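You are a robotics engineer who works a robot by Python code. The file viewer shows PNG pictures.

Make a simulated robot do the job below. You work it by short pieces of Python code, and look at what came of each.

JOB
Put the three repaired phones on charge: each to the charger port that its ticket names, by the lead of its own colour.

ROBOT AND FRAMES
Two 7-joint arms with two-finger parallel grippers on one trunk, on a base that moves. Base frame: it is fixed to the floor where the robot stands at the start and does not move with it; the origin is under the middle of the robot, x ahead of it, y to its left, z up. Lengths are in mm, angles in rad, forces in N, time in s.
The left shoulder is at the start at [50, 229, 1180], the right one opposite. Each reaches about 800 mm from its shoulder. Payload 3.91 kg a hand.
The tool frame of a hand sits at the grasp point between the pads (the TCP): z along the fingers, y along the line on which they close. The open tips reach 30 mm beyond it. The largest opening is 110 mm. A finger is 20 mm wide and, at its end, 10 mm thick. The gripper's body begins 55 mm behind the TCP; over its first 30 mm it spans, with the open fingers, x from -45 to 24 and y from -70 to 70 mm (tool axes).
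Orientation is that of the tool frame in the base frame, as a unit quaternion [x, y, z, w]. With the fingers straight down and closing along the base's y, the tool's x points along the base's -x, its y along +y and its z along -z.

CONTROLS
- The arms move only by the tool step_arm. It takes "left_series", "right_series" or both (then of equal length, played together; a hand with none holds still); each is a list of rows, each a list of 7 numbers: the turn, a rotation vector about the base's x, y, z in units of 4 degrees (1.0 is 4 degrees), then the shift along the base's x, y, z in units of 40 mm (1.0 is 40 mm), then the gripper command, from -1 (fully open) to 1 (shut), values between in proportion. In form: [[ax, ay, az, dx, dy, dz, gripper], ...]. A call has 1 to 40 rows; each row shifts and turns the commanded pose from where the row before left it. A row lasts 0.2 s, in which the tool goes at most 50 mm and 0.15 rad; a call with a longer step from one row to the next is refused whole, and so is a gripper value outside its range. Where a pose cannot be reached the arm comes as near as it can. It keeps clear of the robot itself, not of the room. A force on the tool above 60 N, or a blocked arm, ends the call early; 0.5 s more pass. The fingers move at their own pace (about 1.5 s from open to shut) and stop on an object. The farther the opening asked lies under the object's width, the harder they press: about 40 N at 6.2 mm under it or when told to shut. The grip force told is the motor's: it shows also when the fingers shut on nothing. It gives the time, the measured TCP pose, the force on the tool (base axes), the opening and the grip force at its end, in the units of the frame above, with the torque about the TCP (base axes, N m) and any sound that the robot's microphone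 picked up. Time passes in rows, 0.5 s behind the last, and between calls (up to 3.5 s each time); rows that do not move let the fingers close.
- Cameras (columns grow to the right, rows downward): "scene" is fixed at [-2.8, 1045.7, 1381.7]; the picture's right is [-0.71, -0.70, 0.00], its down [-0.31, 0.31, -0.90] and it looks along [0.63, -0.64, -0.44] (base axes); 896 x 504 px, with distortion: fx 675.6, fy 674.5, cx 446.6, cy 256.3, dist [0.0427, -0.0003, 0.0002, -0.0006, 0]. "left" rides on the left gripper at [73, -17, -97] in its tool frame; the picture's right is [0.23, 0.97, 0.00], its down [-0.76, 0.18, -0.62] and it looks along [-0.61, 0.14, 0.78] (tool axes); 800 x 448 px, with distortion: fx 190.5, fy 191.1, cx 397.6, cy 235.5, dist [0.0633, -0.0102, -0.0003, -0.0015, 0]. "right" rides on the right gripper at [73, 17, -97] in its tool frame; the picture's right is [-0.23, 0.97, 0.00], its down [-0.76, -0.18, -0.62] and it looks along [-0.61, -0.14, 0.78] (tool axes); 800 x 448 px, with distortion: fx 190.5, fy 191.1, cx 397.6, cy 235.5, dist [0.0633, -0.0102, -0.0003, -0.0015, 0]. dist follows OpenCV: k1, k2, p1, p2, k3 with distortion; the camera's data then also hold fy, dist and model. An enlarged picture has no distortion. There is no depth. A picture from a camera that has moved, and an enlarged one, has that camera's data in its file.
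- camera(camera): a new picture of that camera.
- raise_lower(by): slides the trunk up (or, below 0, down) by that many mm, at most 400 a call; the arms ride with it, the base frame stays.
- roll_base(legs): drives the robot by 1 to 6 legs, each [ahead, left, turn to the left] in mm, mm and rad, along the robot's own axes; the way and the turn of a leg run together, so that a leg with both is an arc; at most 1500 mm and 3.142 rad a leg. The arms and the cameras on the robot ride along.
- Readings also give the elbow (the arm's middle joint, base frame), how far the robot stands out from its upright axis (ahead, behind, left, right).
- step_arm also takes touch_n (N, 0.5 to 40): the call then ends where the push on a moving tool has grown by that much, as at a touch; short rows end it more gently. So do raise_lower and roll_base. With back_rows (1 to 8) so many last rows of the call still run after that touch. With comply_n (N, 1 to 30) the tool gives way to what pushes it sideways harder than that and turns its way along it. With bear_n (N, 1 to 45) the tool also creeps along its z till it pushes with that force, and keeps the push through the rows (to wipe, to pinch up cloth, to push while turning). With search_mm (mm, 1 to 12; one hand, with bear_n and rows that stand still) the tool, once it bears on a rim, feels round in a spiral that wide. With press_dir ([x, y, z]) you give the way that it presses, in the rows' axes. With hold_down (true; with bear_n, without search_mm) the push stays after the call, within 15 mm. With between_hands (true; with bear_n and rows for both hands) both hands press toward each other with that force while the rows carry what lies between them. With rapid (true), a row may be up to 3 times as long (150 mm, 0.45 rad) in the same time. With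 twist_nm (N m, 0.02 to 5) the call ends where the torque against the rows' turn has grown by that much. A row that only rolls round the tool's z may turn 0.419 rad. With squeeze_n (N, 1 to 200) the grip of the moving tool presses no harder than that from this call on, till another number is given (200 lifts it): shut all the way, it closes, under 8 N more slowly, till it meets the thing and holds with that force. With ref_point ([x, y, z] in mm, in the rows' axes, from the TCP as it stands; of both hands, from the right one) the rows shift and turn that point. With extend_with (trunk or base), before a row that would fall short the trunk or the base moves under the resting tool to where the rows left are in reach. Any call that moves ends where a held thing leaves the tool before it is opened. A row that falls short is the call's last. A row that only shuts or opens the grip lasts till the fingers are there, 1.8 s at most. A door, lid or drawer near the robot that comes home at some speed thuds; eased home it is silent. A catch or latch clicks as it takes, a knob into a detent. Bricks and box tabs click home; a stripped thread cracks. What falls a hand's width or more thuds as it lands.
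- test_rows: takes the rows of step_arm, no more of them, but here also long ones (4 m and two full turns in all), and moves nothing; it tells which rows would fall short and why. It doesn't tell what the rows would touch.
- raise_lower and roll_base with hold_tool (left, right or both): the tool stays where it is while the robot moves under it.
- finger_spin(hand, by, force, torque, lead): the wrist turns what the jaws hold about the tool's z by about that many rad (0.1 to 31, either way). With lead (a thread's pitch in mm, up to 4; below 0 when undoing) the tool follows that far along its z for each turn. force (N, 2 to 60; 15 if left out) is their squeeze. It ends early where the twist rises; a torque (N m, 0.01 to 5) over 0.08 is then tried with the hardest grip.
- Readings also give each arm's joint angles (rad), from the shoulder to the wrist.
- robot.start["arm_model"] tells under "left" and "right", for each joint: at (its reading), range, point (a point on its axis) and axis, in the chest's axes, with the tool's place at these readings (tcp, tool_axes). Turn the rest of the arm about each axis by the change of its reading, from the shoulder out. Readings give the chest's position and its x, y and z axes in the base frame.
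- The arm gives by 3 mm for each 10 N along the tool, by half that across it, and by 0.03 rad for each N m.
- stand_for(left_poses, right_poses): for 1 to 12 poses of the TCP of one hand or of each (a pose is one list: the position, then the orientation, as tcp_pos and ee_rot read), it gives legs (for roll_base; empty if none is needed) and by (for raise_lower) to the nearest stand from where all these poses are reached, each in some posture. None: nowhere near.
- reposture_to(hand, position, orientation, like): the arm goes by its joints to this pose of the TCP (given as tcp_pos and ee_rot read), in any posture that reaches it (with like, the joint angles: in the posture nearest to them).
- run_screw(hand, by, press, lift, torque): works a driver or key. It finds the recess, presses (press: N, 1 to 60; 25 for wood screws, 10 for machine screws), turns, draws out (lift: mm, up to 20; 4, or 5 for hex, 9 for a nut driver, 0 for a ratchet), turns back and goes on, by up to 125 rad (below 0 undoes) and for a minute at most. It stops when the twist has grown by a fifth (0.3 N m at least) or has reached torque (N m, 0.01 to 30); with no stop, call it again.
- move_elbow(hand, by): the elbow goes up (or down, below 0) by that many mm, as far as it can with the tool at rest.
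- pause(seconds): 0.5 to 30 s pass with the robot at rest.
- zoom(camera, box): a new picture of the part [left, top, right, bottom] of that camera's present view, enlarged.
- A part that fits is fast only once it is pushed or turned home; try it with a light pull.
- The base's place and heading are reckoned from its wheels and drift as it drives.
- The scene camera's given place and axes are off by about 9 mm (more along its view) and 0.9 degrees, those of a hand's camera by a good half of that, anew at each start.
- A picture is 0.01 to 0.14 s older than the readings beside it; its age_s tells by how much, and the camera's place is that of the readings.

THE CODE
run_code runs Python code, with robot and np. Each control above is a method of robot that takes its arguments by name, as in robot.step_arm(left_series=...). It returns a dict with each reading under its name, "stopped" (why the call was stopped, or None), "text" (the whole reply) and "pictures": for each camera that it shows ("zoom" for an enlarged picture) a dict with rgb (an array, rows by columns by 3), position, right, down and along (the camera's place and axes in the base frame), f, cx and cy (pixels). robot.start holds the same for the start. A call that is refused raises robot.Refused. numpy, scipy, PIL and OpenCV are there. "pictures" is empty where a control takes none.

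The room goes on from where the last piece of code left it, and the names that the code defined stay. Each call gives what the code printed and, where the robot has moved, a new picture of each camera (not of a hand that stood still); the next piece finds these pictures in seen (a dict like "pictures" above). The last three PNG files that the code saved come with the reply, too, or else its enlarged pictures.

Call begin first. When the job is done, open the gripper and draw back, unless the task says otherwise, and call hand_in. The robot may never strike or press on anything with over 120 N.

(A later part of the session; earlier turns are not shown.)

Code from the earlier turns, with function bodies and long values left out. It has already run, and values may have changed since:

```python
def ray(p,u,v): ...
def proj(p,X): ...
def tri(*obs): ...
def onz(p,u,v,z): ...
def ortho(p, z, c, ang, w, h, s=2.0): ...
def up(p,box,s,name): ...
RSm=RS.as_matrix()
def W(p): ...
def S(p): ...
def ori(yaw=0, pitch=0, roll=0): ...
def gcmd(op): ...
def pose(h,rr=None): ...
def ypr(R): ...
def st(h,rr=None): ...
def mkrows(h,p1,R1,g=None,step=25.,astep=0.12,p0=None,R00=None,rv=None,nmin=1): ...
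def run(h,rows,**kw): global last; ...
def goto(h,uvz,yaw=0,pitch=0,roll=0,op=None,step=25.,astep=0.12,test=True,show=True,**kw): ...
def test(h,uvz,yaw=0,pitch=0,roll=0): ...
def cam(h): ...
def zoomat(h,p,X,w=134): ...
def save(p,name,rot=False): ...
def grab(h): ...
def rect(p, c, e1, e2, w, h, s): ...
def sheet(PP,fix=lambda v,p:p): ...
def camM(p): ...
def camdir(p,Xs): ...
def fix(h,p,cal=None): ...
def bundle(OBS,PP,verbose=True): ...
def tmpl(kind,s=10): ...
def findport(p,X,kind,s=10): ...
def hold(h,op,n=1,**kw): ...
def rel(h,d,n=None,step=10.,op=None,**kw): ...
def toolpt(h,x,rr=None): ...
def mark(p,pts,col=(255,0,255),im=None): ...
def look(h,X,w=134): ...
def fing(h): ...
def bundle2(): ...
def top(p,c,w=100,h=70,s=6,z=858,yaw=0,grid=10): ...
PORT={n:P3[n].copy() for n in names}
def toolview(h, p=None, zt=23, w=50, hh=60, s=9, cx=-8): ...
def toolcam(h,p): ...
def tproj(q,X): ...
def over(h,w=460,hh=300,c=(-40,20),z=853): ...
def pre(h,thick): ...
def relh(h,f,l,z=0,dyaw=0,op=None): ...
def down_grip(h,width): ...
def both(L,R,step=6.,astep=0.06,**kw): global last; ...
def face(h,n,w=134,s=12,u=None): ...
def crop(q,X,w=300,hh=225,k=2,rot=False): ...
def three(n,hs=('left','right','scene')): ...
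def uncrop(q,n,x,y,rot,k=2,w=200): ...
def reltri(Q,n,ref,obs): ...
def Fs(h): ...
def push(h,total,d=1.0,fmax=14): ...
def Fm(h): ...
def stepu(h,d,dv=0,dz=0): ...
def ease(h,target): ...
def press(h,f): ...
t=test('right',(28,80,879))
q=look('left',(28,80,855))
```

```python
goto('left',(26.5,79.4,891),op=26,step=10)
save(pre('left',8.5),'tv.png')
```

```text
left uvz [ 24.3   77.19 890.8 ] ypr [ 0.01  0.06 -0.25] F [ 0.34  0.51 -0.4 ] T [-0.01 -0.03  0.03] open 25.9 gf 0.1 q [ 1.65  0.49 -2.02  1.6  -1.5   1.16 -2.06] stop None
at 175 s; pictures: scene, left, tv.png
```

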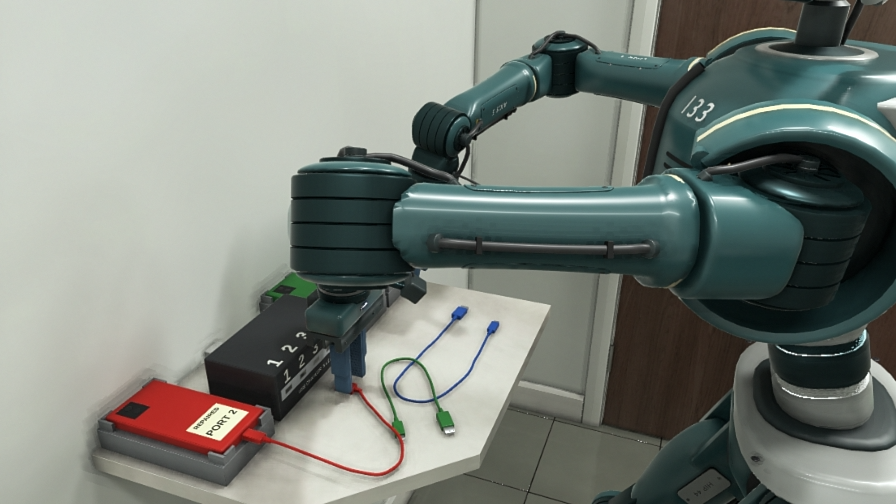

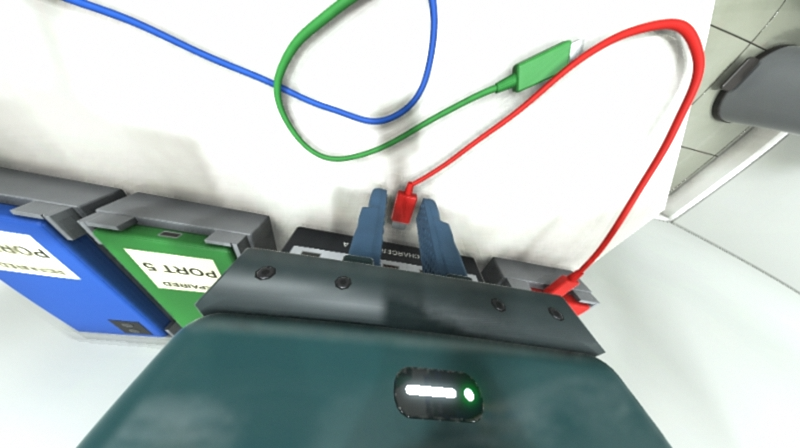

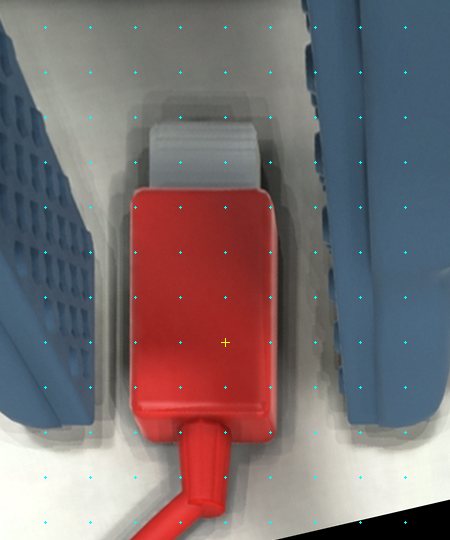

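```python
relh('left',2.3,2.3,dyaw=0.4)
if down_grip('left',16):
    a,_=toolview('left',zt=21.5)
    rel('left',(0,0,30),step=5)
    goto('left',(35,165,915),step=8)
    goto('left',(36,111.1,909.7),step=5)
    goto('left',(43,111.1,909.7),step=3)
    goto('right',(10,-80,945),yaw=15,pitch=15)
    last=robot.pause(seconds=0.5);st('left')
    b,_=toolview('left',zt=21.5)
    save(np.hstack([a,b]),'tv.png')
    Q=three('p2')
```

```text
STOPPED stopped in row 13 (left hand): the force on the tool changed by as much as was asked; the commanded pose now lies on the row's line, as far along as the tool got
left uvz [ 28.24  82.11 879.6 ] ypr [ 0.49 -0.18  0.27] F [1.02 0.31 0.5 ] T [ 0.05 -0.03  0.  ] open 25.9 gf 0.0 q [ 1.63  0.48 -2.02  1.58 -1.51  1.15 -2.06] stop stopped in row 13 (left hand): the force on the tool changed by as much as was asked; the commanded pose now lies on the row's line, as far along as the tool got
left uvz [ 28.24  82.11 879.7 ] ypr [ 0.49 -0.18  0.27] F [-1.14  0.4   0.  ] T [0.02 0.02 0.  ] open 14.8 gf 39.8 q [ 1.63  0.48 -2.02  1.58 -1.51  1.15 -2.06] stop None
left uvz [ 34.92 165.72 915.4 ] ypr [ 0.24  0.4  -0.32] F [-0.34  0.7   0.3 ] T [-0.04 -0.04  0.01] open 14.8 gf 39.9 q [ 1.7   0.72 -2.    1.64 -1.5   1.21 -2.25] stop None
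left uvz [ 36.58 110.69 908.8 ] ypr [ 0.12 -0.31  0.18] F [-0.56 -0.52  0.4 ] T [0.   0.01 0.01] open 14.8 gf 39.8 q [ 1.66  0.57 -1.98  1.59 -1.5   1.21 -2.15] stop None
left uvz [ 42.82 111.42 910.3 ] ypr [-0.23  0.25  0.06] F [-0.19 -0.68  0.  ] T [ 0.03 -0.01  0.  ] open 14.8 gf 39.6 q [ 1.66  0.56 -1.98  1.57 -1.5   1.21 -2.16] stop None
right uvz [  9.66 -80.82 944.8 ] ypr [14.85 15.15 -0.23] F [-0.94  0.09  0.3 ] T [0.04 0.   0.  ] open 23.8 gf 0.1 q [ 1.58  0.41 -1.74  1.8  -1.85  1.3  -1.96] stop None
left uvz [ 42.86 111.51 910.2 ] ypr [-0.23  0.25  0.06] F [-0.61  0.6  -1.5 ] T [0.01 0.02 0.05] open 14.8 gf 39.8 q [ 1.68  0.56 -1.98  1.58 -1.48  1.22 -2.17] stop None
left port seen at [ 72.03 111.96 880.83] 0.47
right port seen at [ 72.03 111.46 883.03] 0.61
scene port seen at [ 72.03 111.06 883.23] 0.61
at 189 s; pictures: scene, right, left, tv.png, three.png
```

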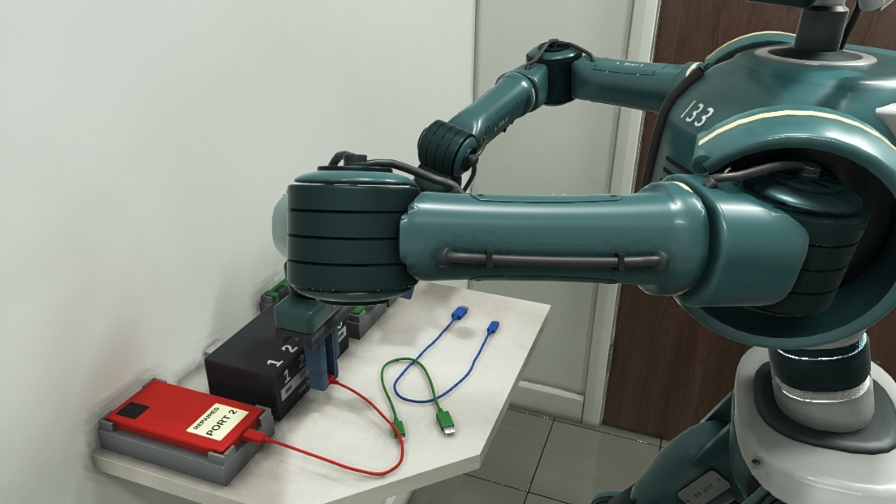

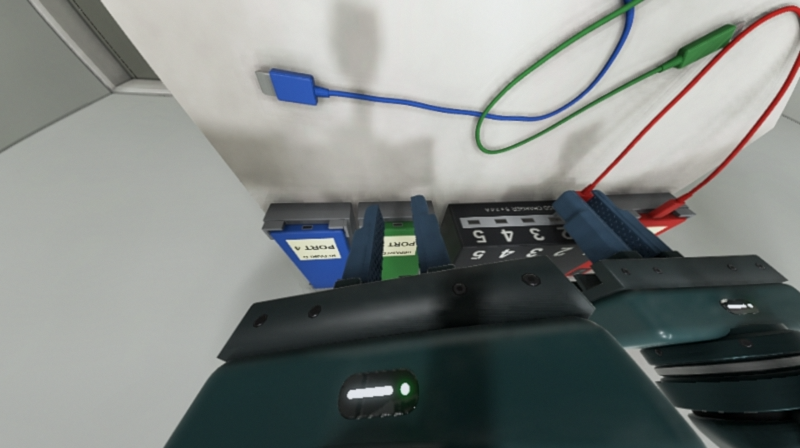

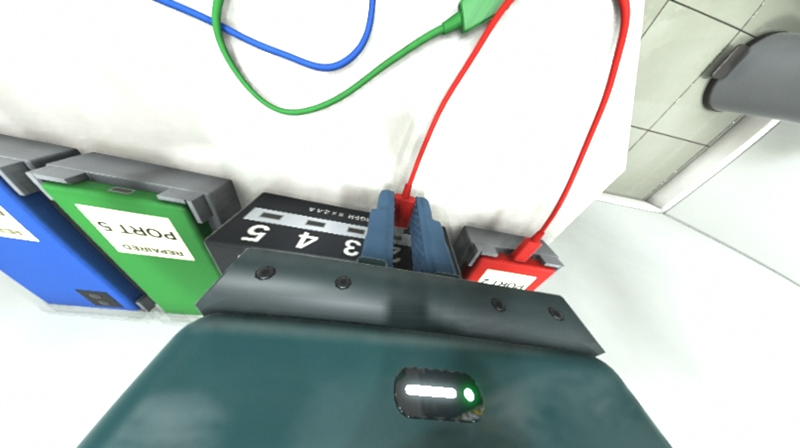

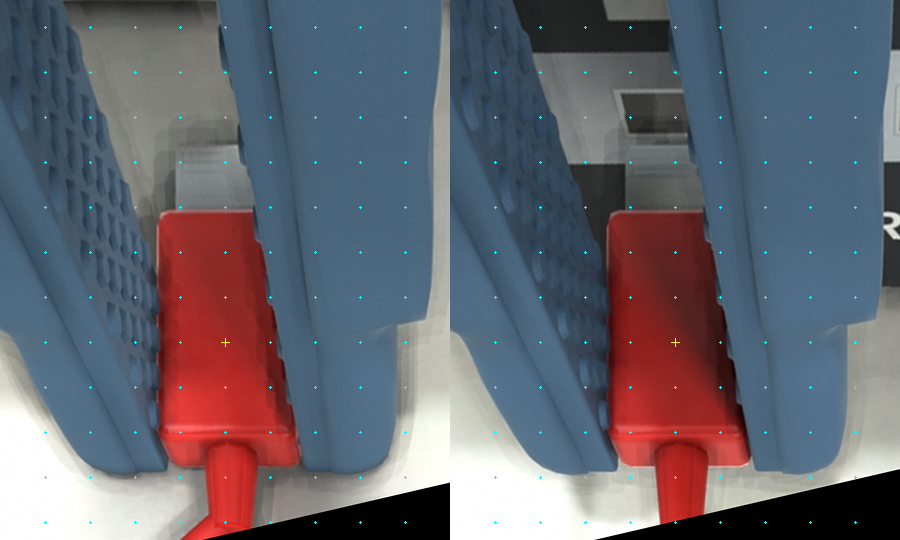

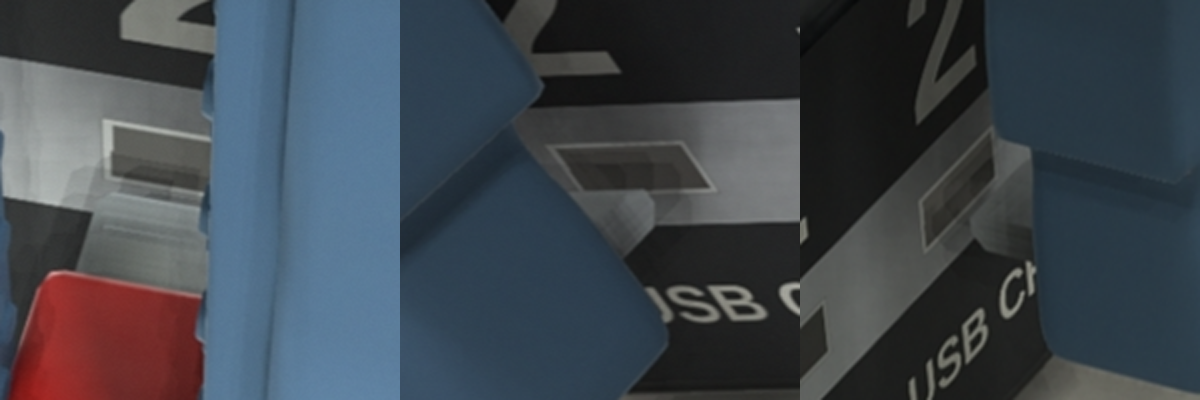

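```python
X=reltri(Q,'p2',(0,7.4,3.65),{'left':((103,119),(110,194)),'scene':((919,200),(969,216))})
def onplane(Q,n,h,ref,p0,p1,axis,val):
    i=list(Q).index(h);q=Q[h]
    a0=uncrop(q,n,p0[0]-400*i,p0[1],h!='scene');a1=uncrop(q,n,p1[0]-400*i,p1[1],h!='scene')
    uv=proj(q,W(PORT[n]+np.array(ref)))[0]+a1-a0
    o,d=ray(q,*uv);o=S(o)-PORT[n];d=d@RSm
    return o+d*(val-o[axis])/d[axis]
for xy in [(643,190),(655,208)]: print(onplane(Q,'p2','right',(0,7.4,3.65),(546,145),xy,0,X[0]))
for xy in [(969,216),(971,232),(1003,173)]: print(onplane(Q,'p2','scene',(0,7.4,3.65),(919,200),xy,0,X[0]))
for xy in [(683,141),(718,191),(577,193)]: print('frame',onplane(Q,'p2','right',(0,7.4,3.65),(546,145),xy,0,0))
```

```text
rel [-4.85  5.72  1.64] res [0.1  0.21]
[-4.85 -5.15  1.61]
[-4.85 -5.04 -0.75]
[-4.85  5.95  1.97]
[-4.85  5.91 -0.06]
[-4.85 -0.8   2.82]
frame [ 0.   -7.03  3.64]
frame [ 0.   -7.02 -2.94]
frame [ 0.    7.87 -2.69]
at 189 s; pictures: none, as the robot has not moved
```

```python
rel('left',(3.5,-0.1,-0.1),n=3)
push('left',22,1.0,18);st('left')
Q=three('p2')
```

```text
1.0 [ 46.67 110.47 911.  ] [-0.48 -0.33 -1.2 ] []
2.0 [ 46.76 110.43 911.  ] [-1.08  0.04 -0.9 ] []
3.0 [ 47.29 110.63 911.  ] [-1.57  1.14 -0.1 ] []
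4.0 [ 51.32 110.59 909.1 ] [-2.84 -0.49 -1.9 ] []
5.0 [ 51.32 110.59 909.1 ] [-3.46  0.34 -1.7 ] []
6.0 [ 51.76 110.61 909.  ] [-4.26  0.26  0.4 ] []
7.0 [ 50.5  110.73 909.9 ] [-5.58 -0.25  1.1 ] []
8.0 [ 50.86 110.79 909.9 ] [-6.06  0.4   0.  ] []
9.0 [ 51.94 110.75 910.3 ] [-8.68  0.91  1.8 ] []
10.0 [ 52.25 110.72 910.3 ] [-9.11  1.43  1.  ] []
11.0 [ 53.26 112.24 909.5 ] [-9.97  0.72  1.  ] []
12.0 [ 53.48 112.25 909.6 ] [-11.03   0.31   1.4 ] []
13.0 [ 54.87 112.18 909.5 ] [-8.18  0.8   0.6 ] ['heard: snap']
14.0 [ 55.41 112.16 909.4 ] [-7.42  0.79  1.8 ] []
15.0 [ 57.28 110.45 909.9 ] [-8.95  1.03  1.3 ] []
16.0 [ 57.41 110.5  909.9 ] [-11.6    0.02   1.9 ] []
17.0 [ 57.5  110.46 910.  ] [-12.23   1.29   1.7 ] []
18.0 [ 57.59 110.42 910.  ] [-16.99   2.42   3.5 ] []
19.0 [ 57.72 110.47 910.1 ] [-18.25   1.78   3.6 ] []
left uvz [ 57.72 110.47 910.1 ] ypr [-0.23 -1.17  0.01] F [-18.25   1.78   3.6 ] T [0.02 0.39 0.07] open 14.8 gf 40.2 q [ 1.66  0.53 -1.96  1.48 -1.44  1.25 -2.24] stop None
left port seen at [ 72.03 114.46 878.03] 0.52
right port seen at [ 72.03 105.16 883.33] 0.33
scene port seen at [ 72.03 113.26 886.03] 0.37
at 207 s; pictures: scene, left, three.png
```

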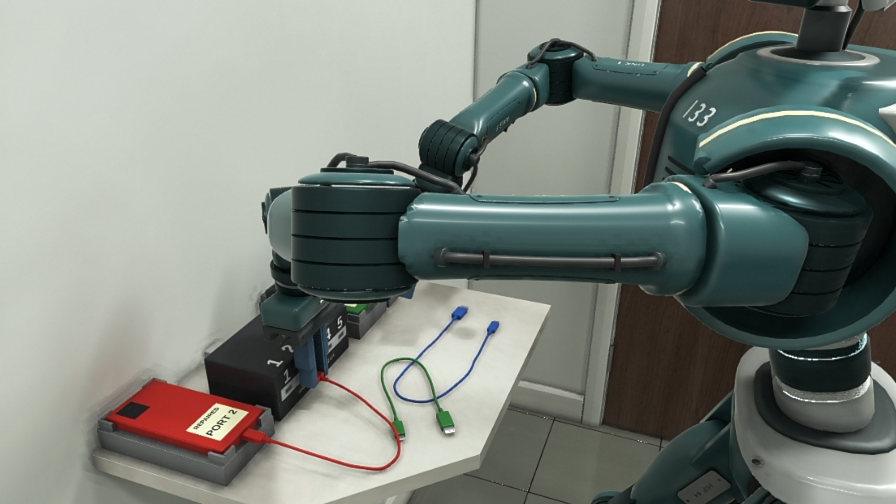

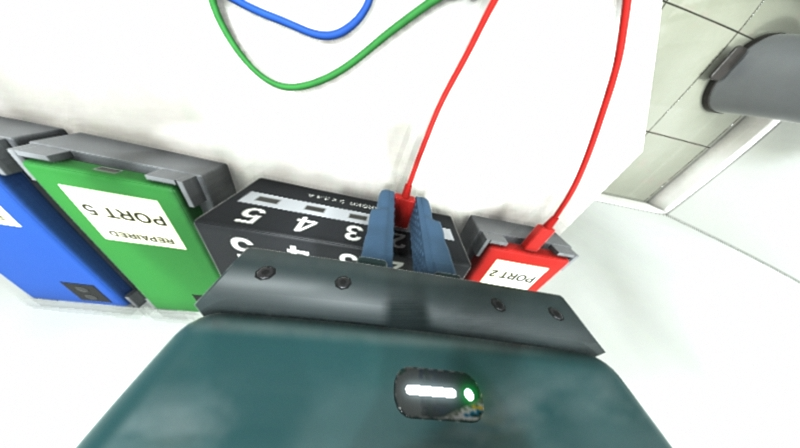

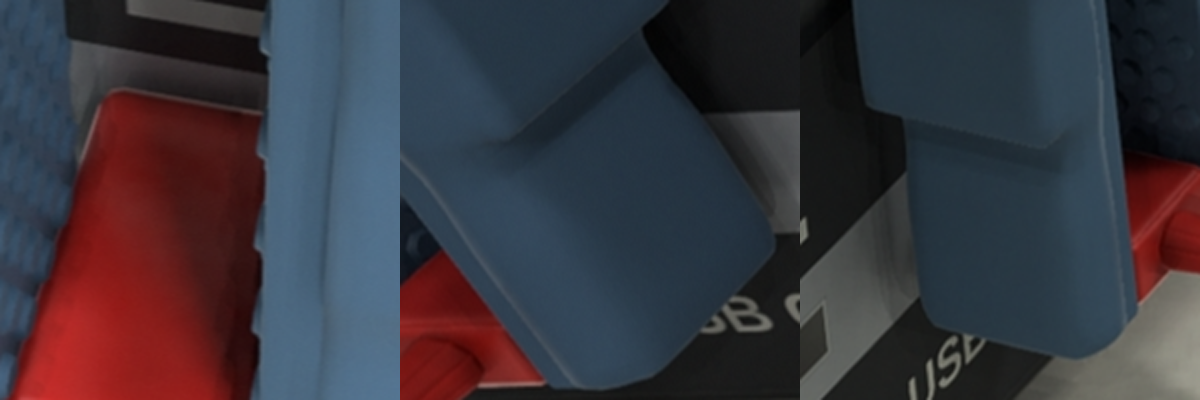

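```python
def finish(h,op):
    ease(h,1.6)
    press(h,9)
    ease(h,-1.5)
    hold(h,op);hold(h,op,2);st(h)
    rel(h,(0,0,45),step=5)
finish('left',22)
goto('right',(-20,-280,1020))
goto('left',(-20,90,1000),op=24)
save(look('scene',PORT['p2'],150),'sc.png')
p=fix('left',cam('left'));save(top(p,(-60,80),380,240,2.5,z=854,grid=50),'top.png')
```

```text
-2.0 [ 57.54 110.55 910.  ] [-13.61   0.09   1.73] []
-2.0 [ 57.37 110.41 909.9 ] [-9.29  0.93  1.78] []
-2.0 [ 57.28 110.45 909.8 ] [-4.51  0.67  0.56] []
-2.0 [ 57.09 110.53 909.7 ] [-2.38 -0.63 -0.12] []
-1.5921526836042106 [ 56.96 110.48 909.6 ] [ 1.99  0.3  -0.55] []
1.5 [ 56.96 110.48 909.6 ] [ 0.5   0.27 -0.07] []
1.5 [ 57.19 110.49 909.8 ] [-3.31  0.64 -0.99] []
1.5 [ 57.19 110.49 909.8 ] [-5.69  0.77  1.66] []
1.5 [ 57.37 110.41 909.9 ] [-10.6    1.12   2.37] []
-2.0 [ 57.28 110.45 909.8 ] [-5.66  0.49  1.08] []
-1.6632807588923995 [ 57.09 110.53 909.7 ] [-2.54 -0.27 -0.46] []
-0.5 [ 57.09 110.53 909.7 ] [-2.78 -0.56 -0.29] []
-0.5109352407194884 [ 57.09 110.53 909.7 ] [-0.29 -0.68 -2.75] []
left uvz [ 54.9  110.53 909.9 ] ypr [-0.21  0.2  -0.16] F [-0.87 -0.49 -0.3 ] T [0.03 0.01 0.  ] open 21.6 gf 0.0 q [ 1.66  0.54 -1.96  1.51 -1.47  1.23 -2.21] stop None
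right uvz [ -19.01 -280.19 1019.9 ] ypr [ 0.37 -0.04  0.36] F [ 0.62  0.16 -0.4 ] T [-0.01 -0.01  0.01] open 23.8 gf 0.0 q [ 1.69  0.95 -1.65  1.92 -1.49  1.56 -2.19] stop None
left uvz [ -21.42   90.32 1001.6 ] ypr [-0.23  0.05  0.22] F [-0.53 -0.2   1.  ] T [-0.02  0.01  0.03] open 23.8 gf 0.0 q [ 1.85  0.64 -1.88  1.87 -1.4   1.38 -1.97] stop None
at 229 s; pictures: scene, right, left, sc.png, top.png
```

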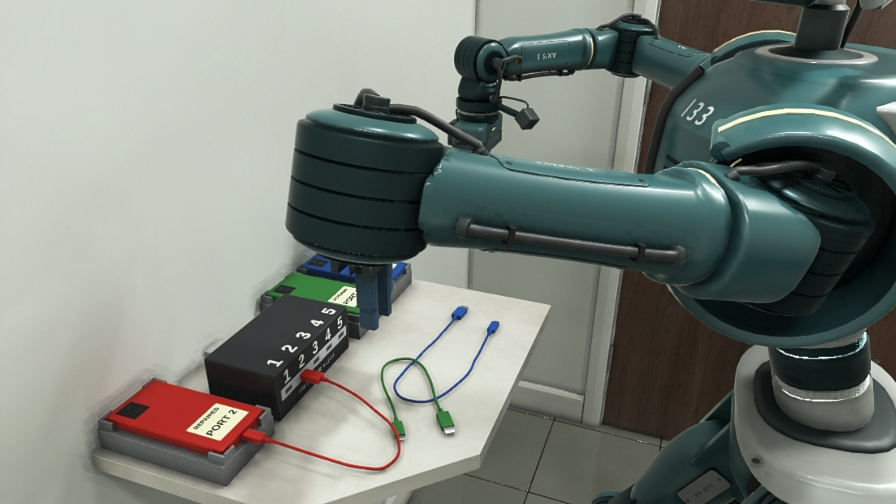

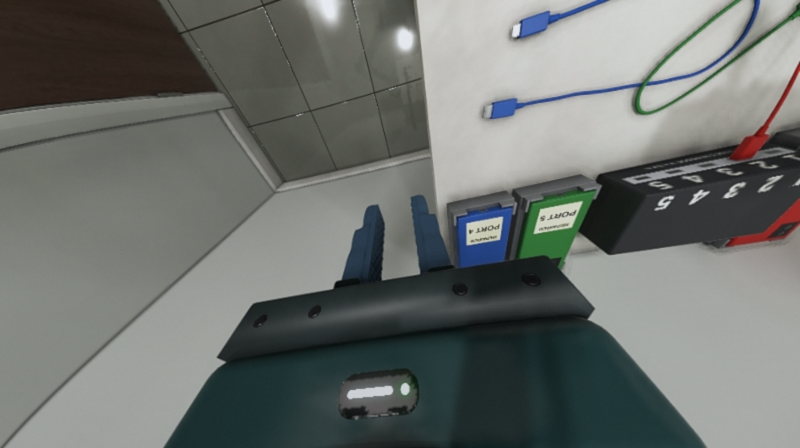

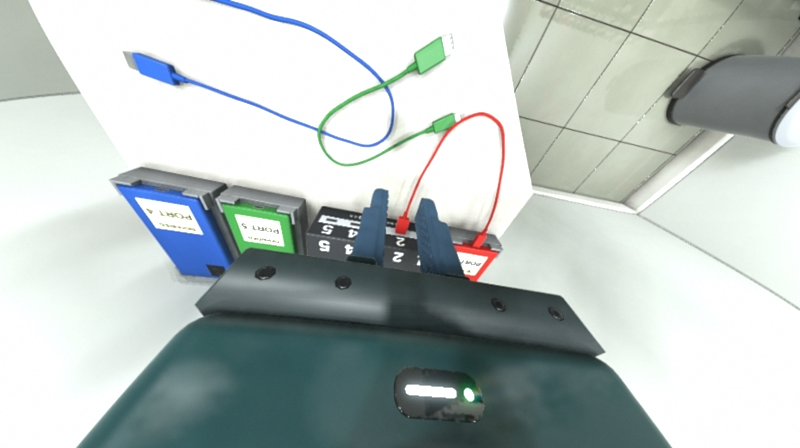

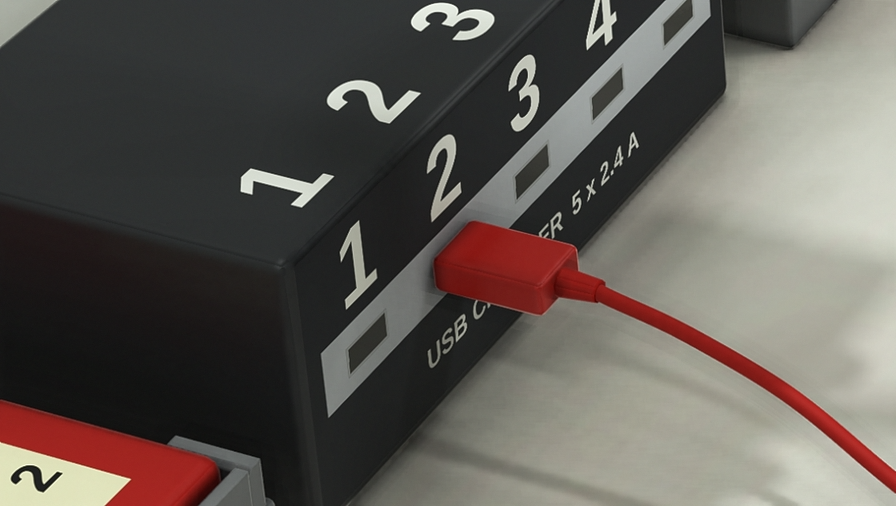

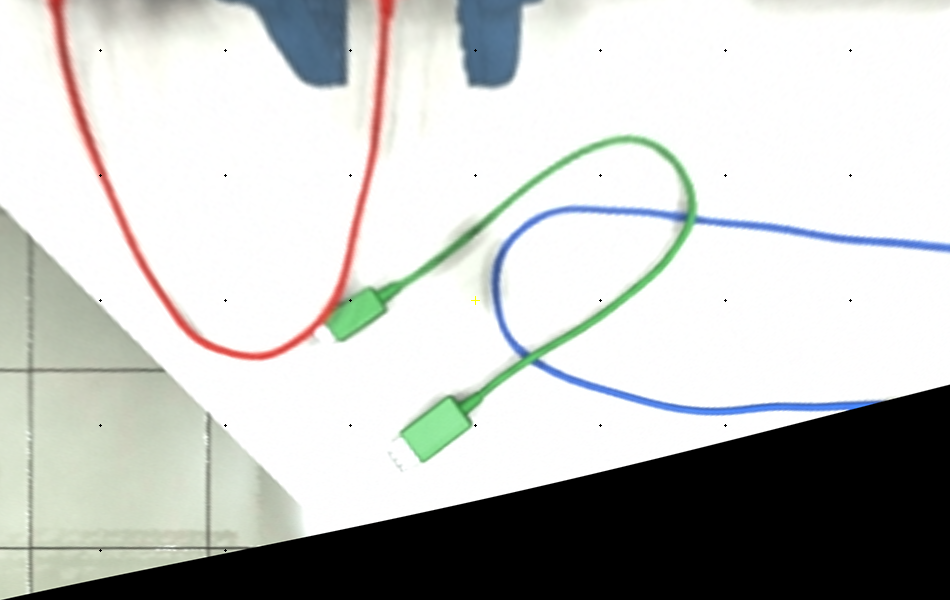

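```python
goto('left',(-20,150,1020))
goto('right',(-42,-160,960),yaw=-90,op=26)
q=look('right',(-42,-150,855));save(top(q,(-42,-150),80,70,8,z=858.5,yaw=-90),'top.png')
q=look('right',(-103,-138,855));save(top(q,(-103,-138),80,70,8,z=857,yaw=-90),'top2.png')
```

```text
left uvz [ -18.43  149.63 1019.  ] ypr [ 0.35  0.11 -0.02] F [-0.29  0.57  0.3 ] T [ 0.01 -0.02  0.01] open 23.8 gf 0.0 q [ 1.89  0.81 -1.89  1.9  -1.39  1.43 -2.1 ] stop None
right uvz [ -42.77 -159.49  959.2 ] ypr [-90.43   0.09  -0.35] F [-0.68  1.18 -0.3 ] T [-0.03 -0.02  0.01] open 26.4 gf 0.0 q [ 1.6   0.63 -1.7   1.93 -1.58  1.46 -0.26] stop None
at 233 s; pictures: scene, right, left, top.png, top2.png
```

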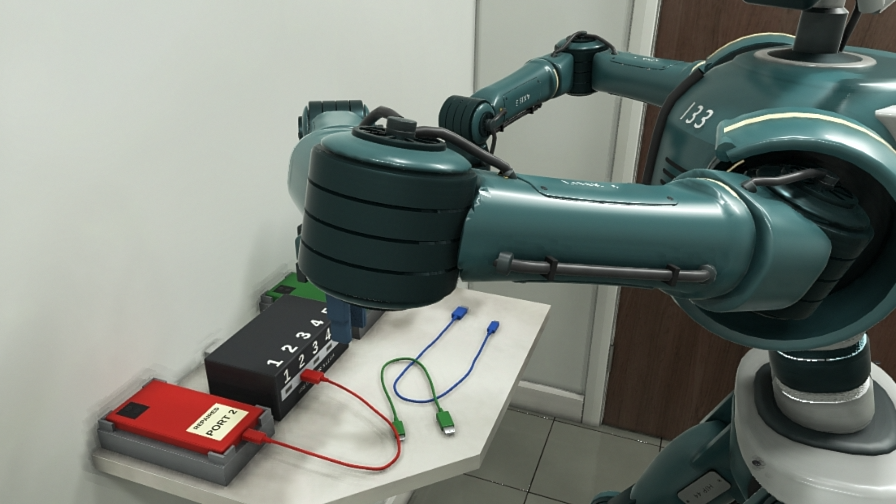

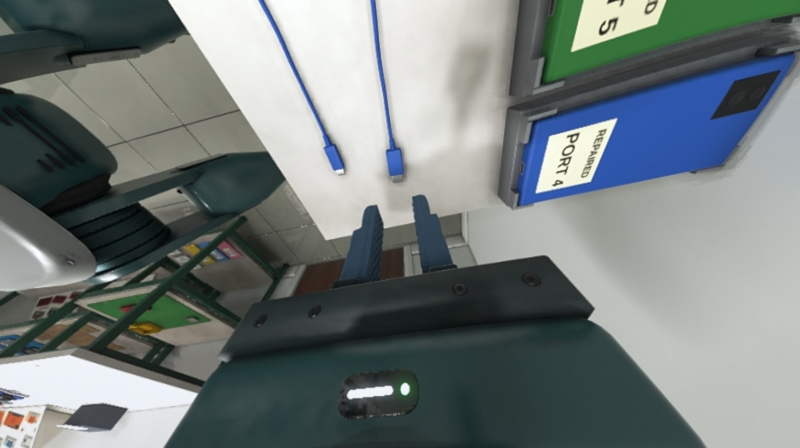

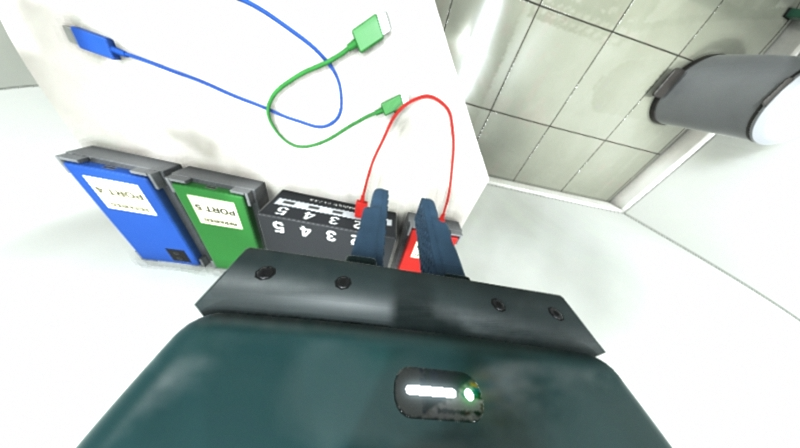

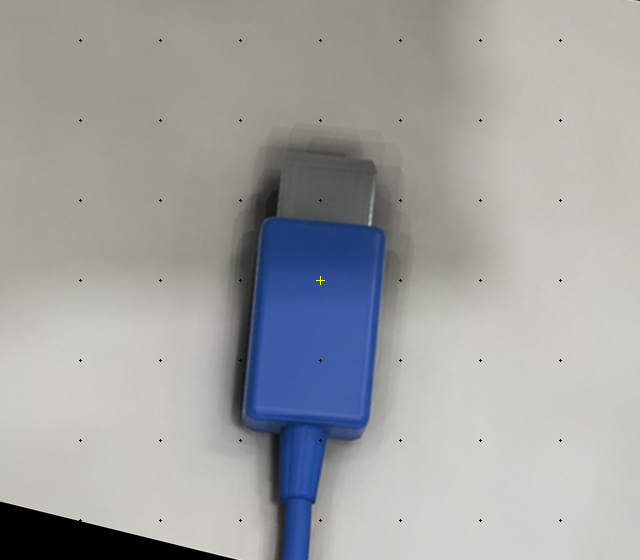

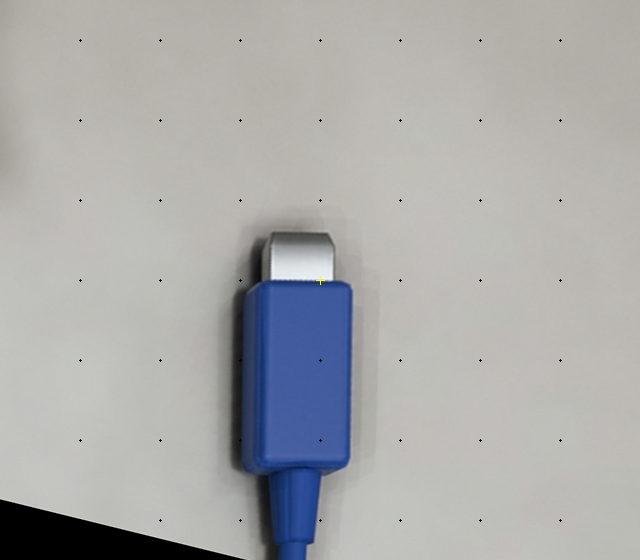

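```python
def plugpose(c,yaw,fr,re,back=14.8,s=8,w=80,h=70):
    a=np.radians(yaw);f=np.array([np.cos(a),np.sin(a)]);l=np.array([-np.sin(a),np.cos(a)])
    P=lambda p:np.array(c)+f*(h/2-p[1]/s)+l*(w/2-p[0]/s)
    d=P(fr)-P(re);d/=np.linalg.norm(d);t=P(fr)-back*d;y=np.degrees(np.arctan2(d[1],d[0]));print('tcp',t,'yaw',round(y,1));return t,y
t,y=plugpose((-42,-150),-90,(323,221),(308,424))
goto('right',(*t,891),yaw=y,op=26,step=12)
save(pre('right',8.5),'tv.png')
```

```text
tcp [ -41.28 -142.62] yaw -94.2
right uvz [ -41.1  -142.72  892.1 ] ypr [-93.96  -0.13   0.19] F [ 0.31 -0.03 -0.1 ] T [ 0.01 -0.01  0.  ] open 26.4 gf 0.1 q [ 1.49  0.55 -1.79  1.86 -1.72  1.33 -0.17] stop None
at 235 s; pictures: scene, right, tv.png
```

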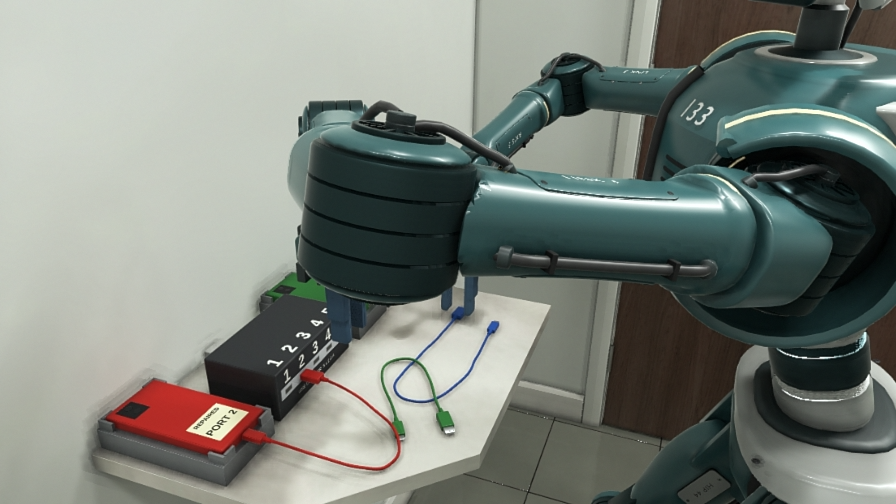

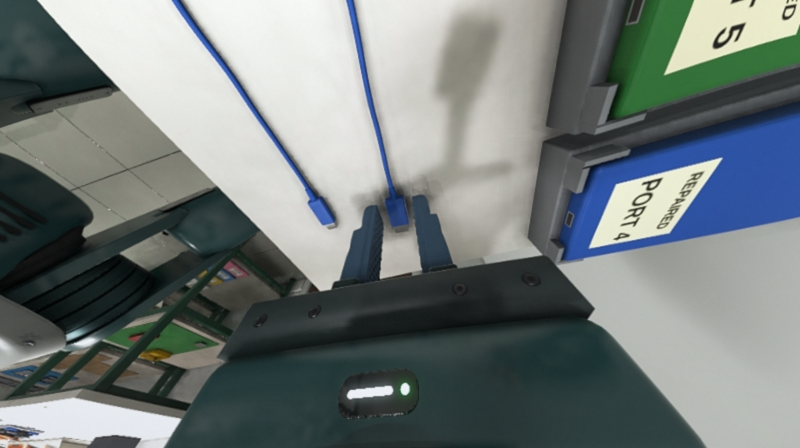

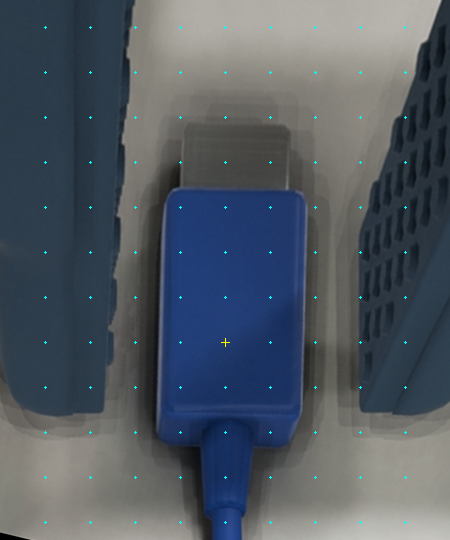

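```python
relh('right',1.8,-0.9,dyaw=-1)
if down_grip('right',16):
    rel('right',(0,0,12),step=4)
    goto('right',(22,-95,892),yaw=-15,step=5,astep=0.08)
    rel('right',(0,0,-15),step=1.0,touch_n=2.0);st('right')
    rel('right',(0,0,0.3),op=16);hold('right',24);hold('right',24,2)
    rel('right',(0,0,60),step=8)
    goto('right',(-100,-140,960),yaw=-90,op=22)
    q=look('right',(-103,-135,855));save(top(q,(-103,-135),80,70,8,z=857,yaw=-90),'top2.png')
```

```text
STOPPED stopped in row 14 (right hand): the force on the tool changed by as much as was asked; the commanded pose now lies on the row's line, as far along as the tool got
right uvz [ -40.94 -144.32  880.8 ] ypr [-95.04  -0.64   0.11] F [0.29 0.42 0.3 ] T [ 0.    0.   -0.01] open 26.4 gf 0.2 q [ 1.47  0.56 -1.8   1.85 -1.74  1.31 -0.16] stop stopped in row 14 (right hand): the force on the tool changed by as much as was asked; the commanded pose now lies on the row's line, as far along as the tool got
right uvz [ -40.98 -144.42  880.9 ] ypr [-95.04  -0.64   0.11] F [-0.28  0.35  0.9 ] T [ 0.03  0.02 -0.01] open 14.9 gf 40.6 q [ 1.47  0.56 -1.8   1.85 -1.74  1.31 -0.16] stop None
right uvz [ 20.52 -94.3  890.6 ] ypr [-14.71   0.58   0.07] F [-0.58 -0.07  0.1 ] T [ 0.02 -0.03  0.02] open 14.7 gf 40.5 q [ 1.49  0.34 -1.78  1.52 -1.64  1.33 -1.68] stop None
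STOPPED stopped in row 14 (right hand): the force on the tool changed by as much as was asked; the commanded pose now lies on the row's line, as far along as the tool got
right uvz [ 22.44 -94.17 880.3 ] ypr [-14.82   0.46  -0.04] F [-0.08 -0.18  1.  ] T [0.01 0.02 0.01] open 14.7 gf 40.0 q [ 1.47  0.33 -1.79  1.5  -1.66  1.32 -1.69] stop stopped in row 14 (right hand): the force on the tool changed by as much as was asked; the commanded pose now lies on the row's line, as far along as the tool got
right uvz [-100.13 -141.07  960.7 ] ypr [-90.17   0.07   0.32] F [-0.26 -1.09 -0.6 ] T [0.   0.   0.02] open 22.1 gf 0.0 q [ 1.6   0.61 -1.72  2.13 -1.62  1.45 -0.05] stop None
at 255 s; pictures: scene, right, top2.png
```

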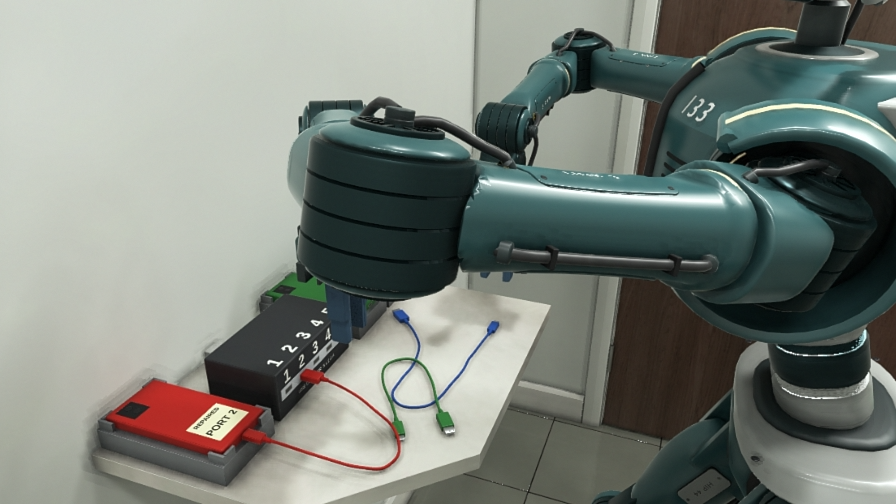

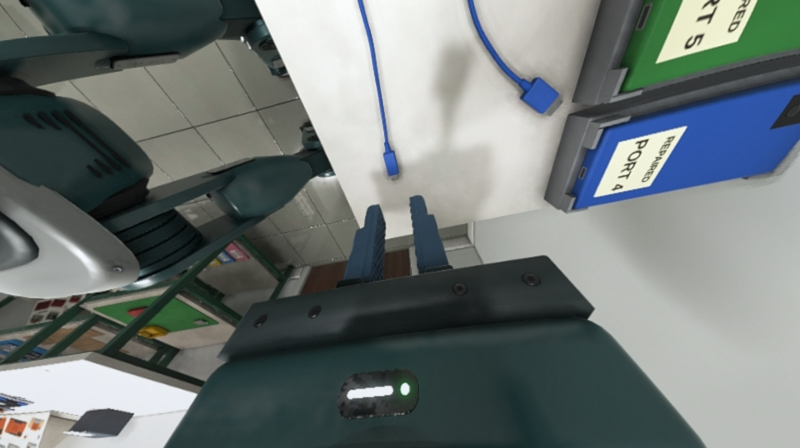

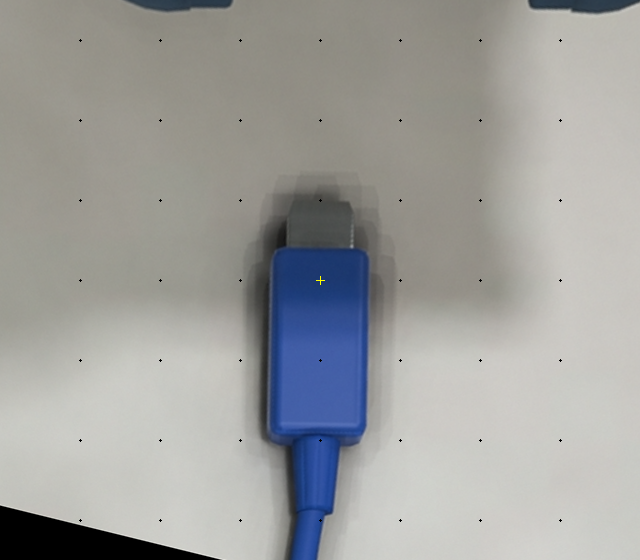

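```python
t,y=plugpose((-103,-135),-90,(321,249),(319,434),back=15.5)
goto('right',(*t,891),yaw=y,op=22,step=12)
last=robot.pause(seconds=0.5)
save(pre('right',6.7),'tv.png')
```

```text
tcp [-102.96 -123.38] yaw -90.6
right uvz [-102.08 -122.58  892.3 ] ypr [-90.59  -0.16  -0.38] F [0.44 0.24 0.3 ] T [-0.01 -0.02  0.  ] open 22.1 gf 0.1 q [ 1.48  0.53 -1.82  2.04 -1.77  1.34 -0.01] stop None
at 258 s; pictures: scene, right, tv.png
```

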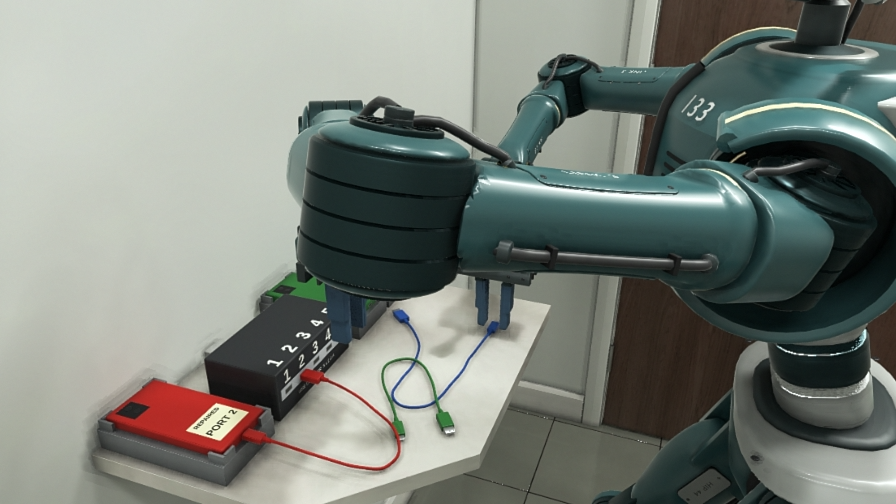

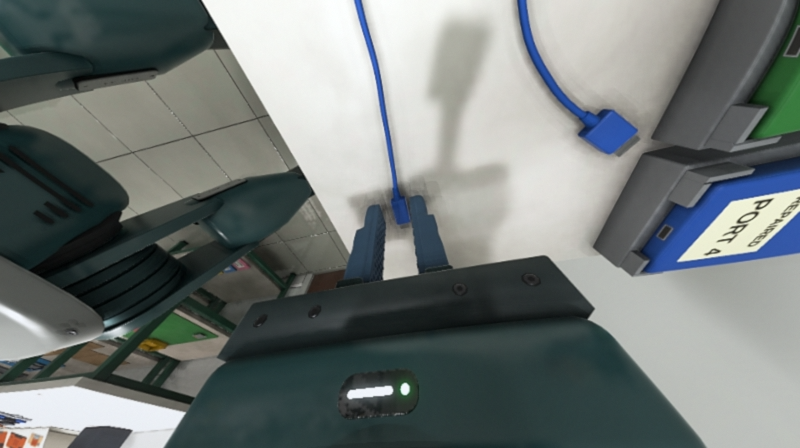

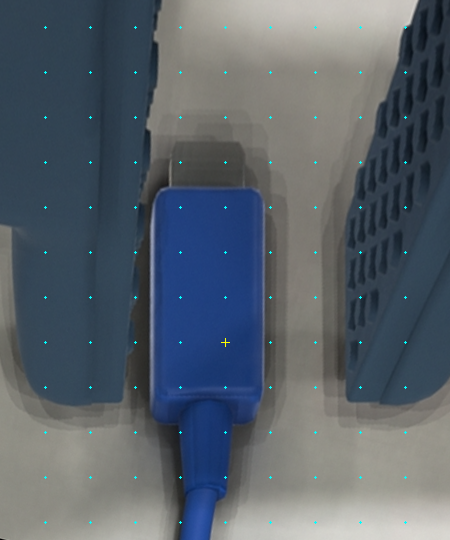

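```python
relh('right',1.6,1.9)
if down_grip('right',12):
    a,_=toolview('right',zt=23.5)
    rel('right',(0,0,12),step=4)
    goto('right',(-95,-205,895),yaw=-80,step=5,astep=0.08)
    goto('right',(-20,-205,910),yaw=-35,step=5,astep=0.08)
    goto('right',(34,-172,910.8),yaw=0,step=5,astep=0.08)
    goto('right',(43,-172,910.8),step=3)
    goto('left',(0,20,960),yaw=-15,pitch=15)
    last=robot.pause(seconds=0.5);st('right')
    b,_=toolview('right',zt=23.5)
    save(np.hstack([a,b]),'tv.png')
    Q=three('blue',('right','left','scene'))
```

```text
STOPPED stopped in row 13 (right hand): the force on the tool changed by as much as was asked; the commanded pose now lies on the row's line, as far along as the tool got
right uvz [-100.15 -124.64  879.7 ] ypr [-90.74  -0.26  -0.44] F [-0.97  0.76  0.1 ] T [0.   0.01 0.04] open 22.1 gf 0.0 q [ 1.45  0.53 -1.84  2.02 -1.8   1.32 -0.02] stop stopped in row 13 (right hand): the force on the tool changed by as much as was asked; the commanded pose now lies on the row's line, as far along as the tool got
right uvz [-100.15 -124.64  879.7 ] ypr [-90.74  -0.26  -0.44] F [ 0.4  -0.83 -0.7 ] T [ 0.01 -0.05 -0.01] open 11.0 gf 40.3 q [ 1.45  0.53 -1.84  2.02 -1.8   1.32 -0.02] stop None
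right uvz [ -94.55 -203.76  896.  ] ypr [-79.85   0.1    0.31] F [ 0.55 -0.24 -0.8 ] T [-0.   -0.01 -0.01] open 11.0 gf 40.1 q [ 1.51  0.8  -1.85  2.13 -1.79  1.32 -0.38] stop None
right uvz [ -20.45 -205.99  911.  ] ypr [-35.14  -0.22  -0.14] F [ 0.63 -0.06  0.6 ] T [-0.01  0.02  0.01] open 11.0 gf 40.1 q [ 1.58  0.72 -1.84  1.86 -1.64  1.32 -1.38] stop None
right uvz [  33.53 -171.79  912.3 ] ypr [ 0.13  0.2  -0.16] F [ 0.71  0.12 -0.1 ] T [-0.   -0.01 -0.02] open 11.1 gf 40.0 q [ 1.56  0.54 -1.81  1.6  -1.59  1.33 -2.08] stop None
right uvz [  44.05 -172.97  909.  ] ypr [0.13 0.07 0.34] F [0.26 0.1  0.  ] T [-0.04 -0.01  0.01] open 11.1 gf 40.4 q [ 1.55  0.53 -1.8   1.55 -1.58  1.33 -2.11] stop None
left uvz [  0.88  17.23 959.9 ] ypr [-14.98  14.86  -0.02] F [ 0.35  0.28 -1.2 ] T [ 0.   -0.02  0.  ] open 23.8 gf 0.0 q [ 1.77  0.47 -1.92  1.89 -1.73  1.17 -1.95] stop None
right uvz [  43.78 -172.85  908.5 ] ypr [-0.1   0.09  0.45] F [0.05 0.85 0.  ] T [0.03 0.03 0.01] open 11.0 gf 40.2 q [ 1.55  0.53 -1.8   1.55 -1.58  1.33 -2.11] stop None
right port seen at [  71.76 -172.33  884.14] 0.58
left port seen at [  71.76 -172.03  884.34] 0.88
scene port seen at [  71.76 -172.23  889.54] 0.21
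at 278 s; pictures: scene, right, left, tv.png, three.png
```

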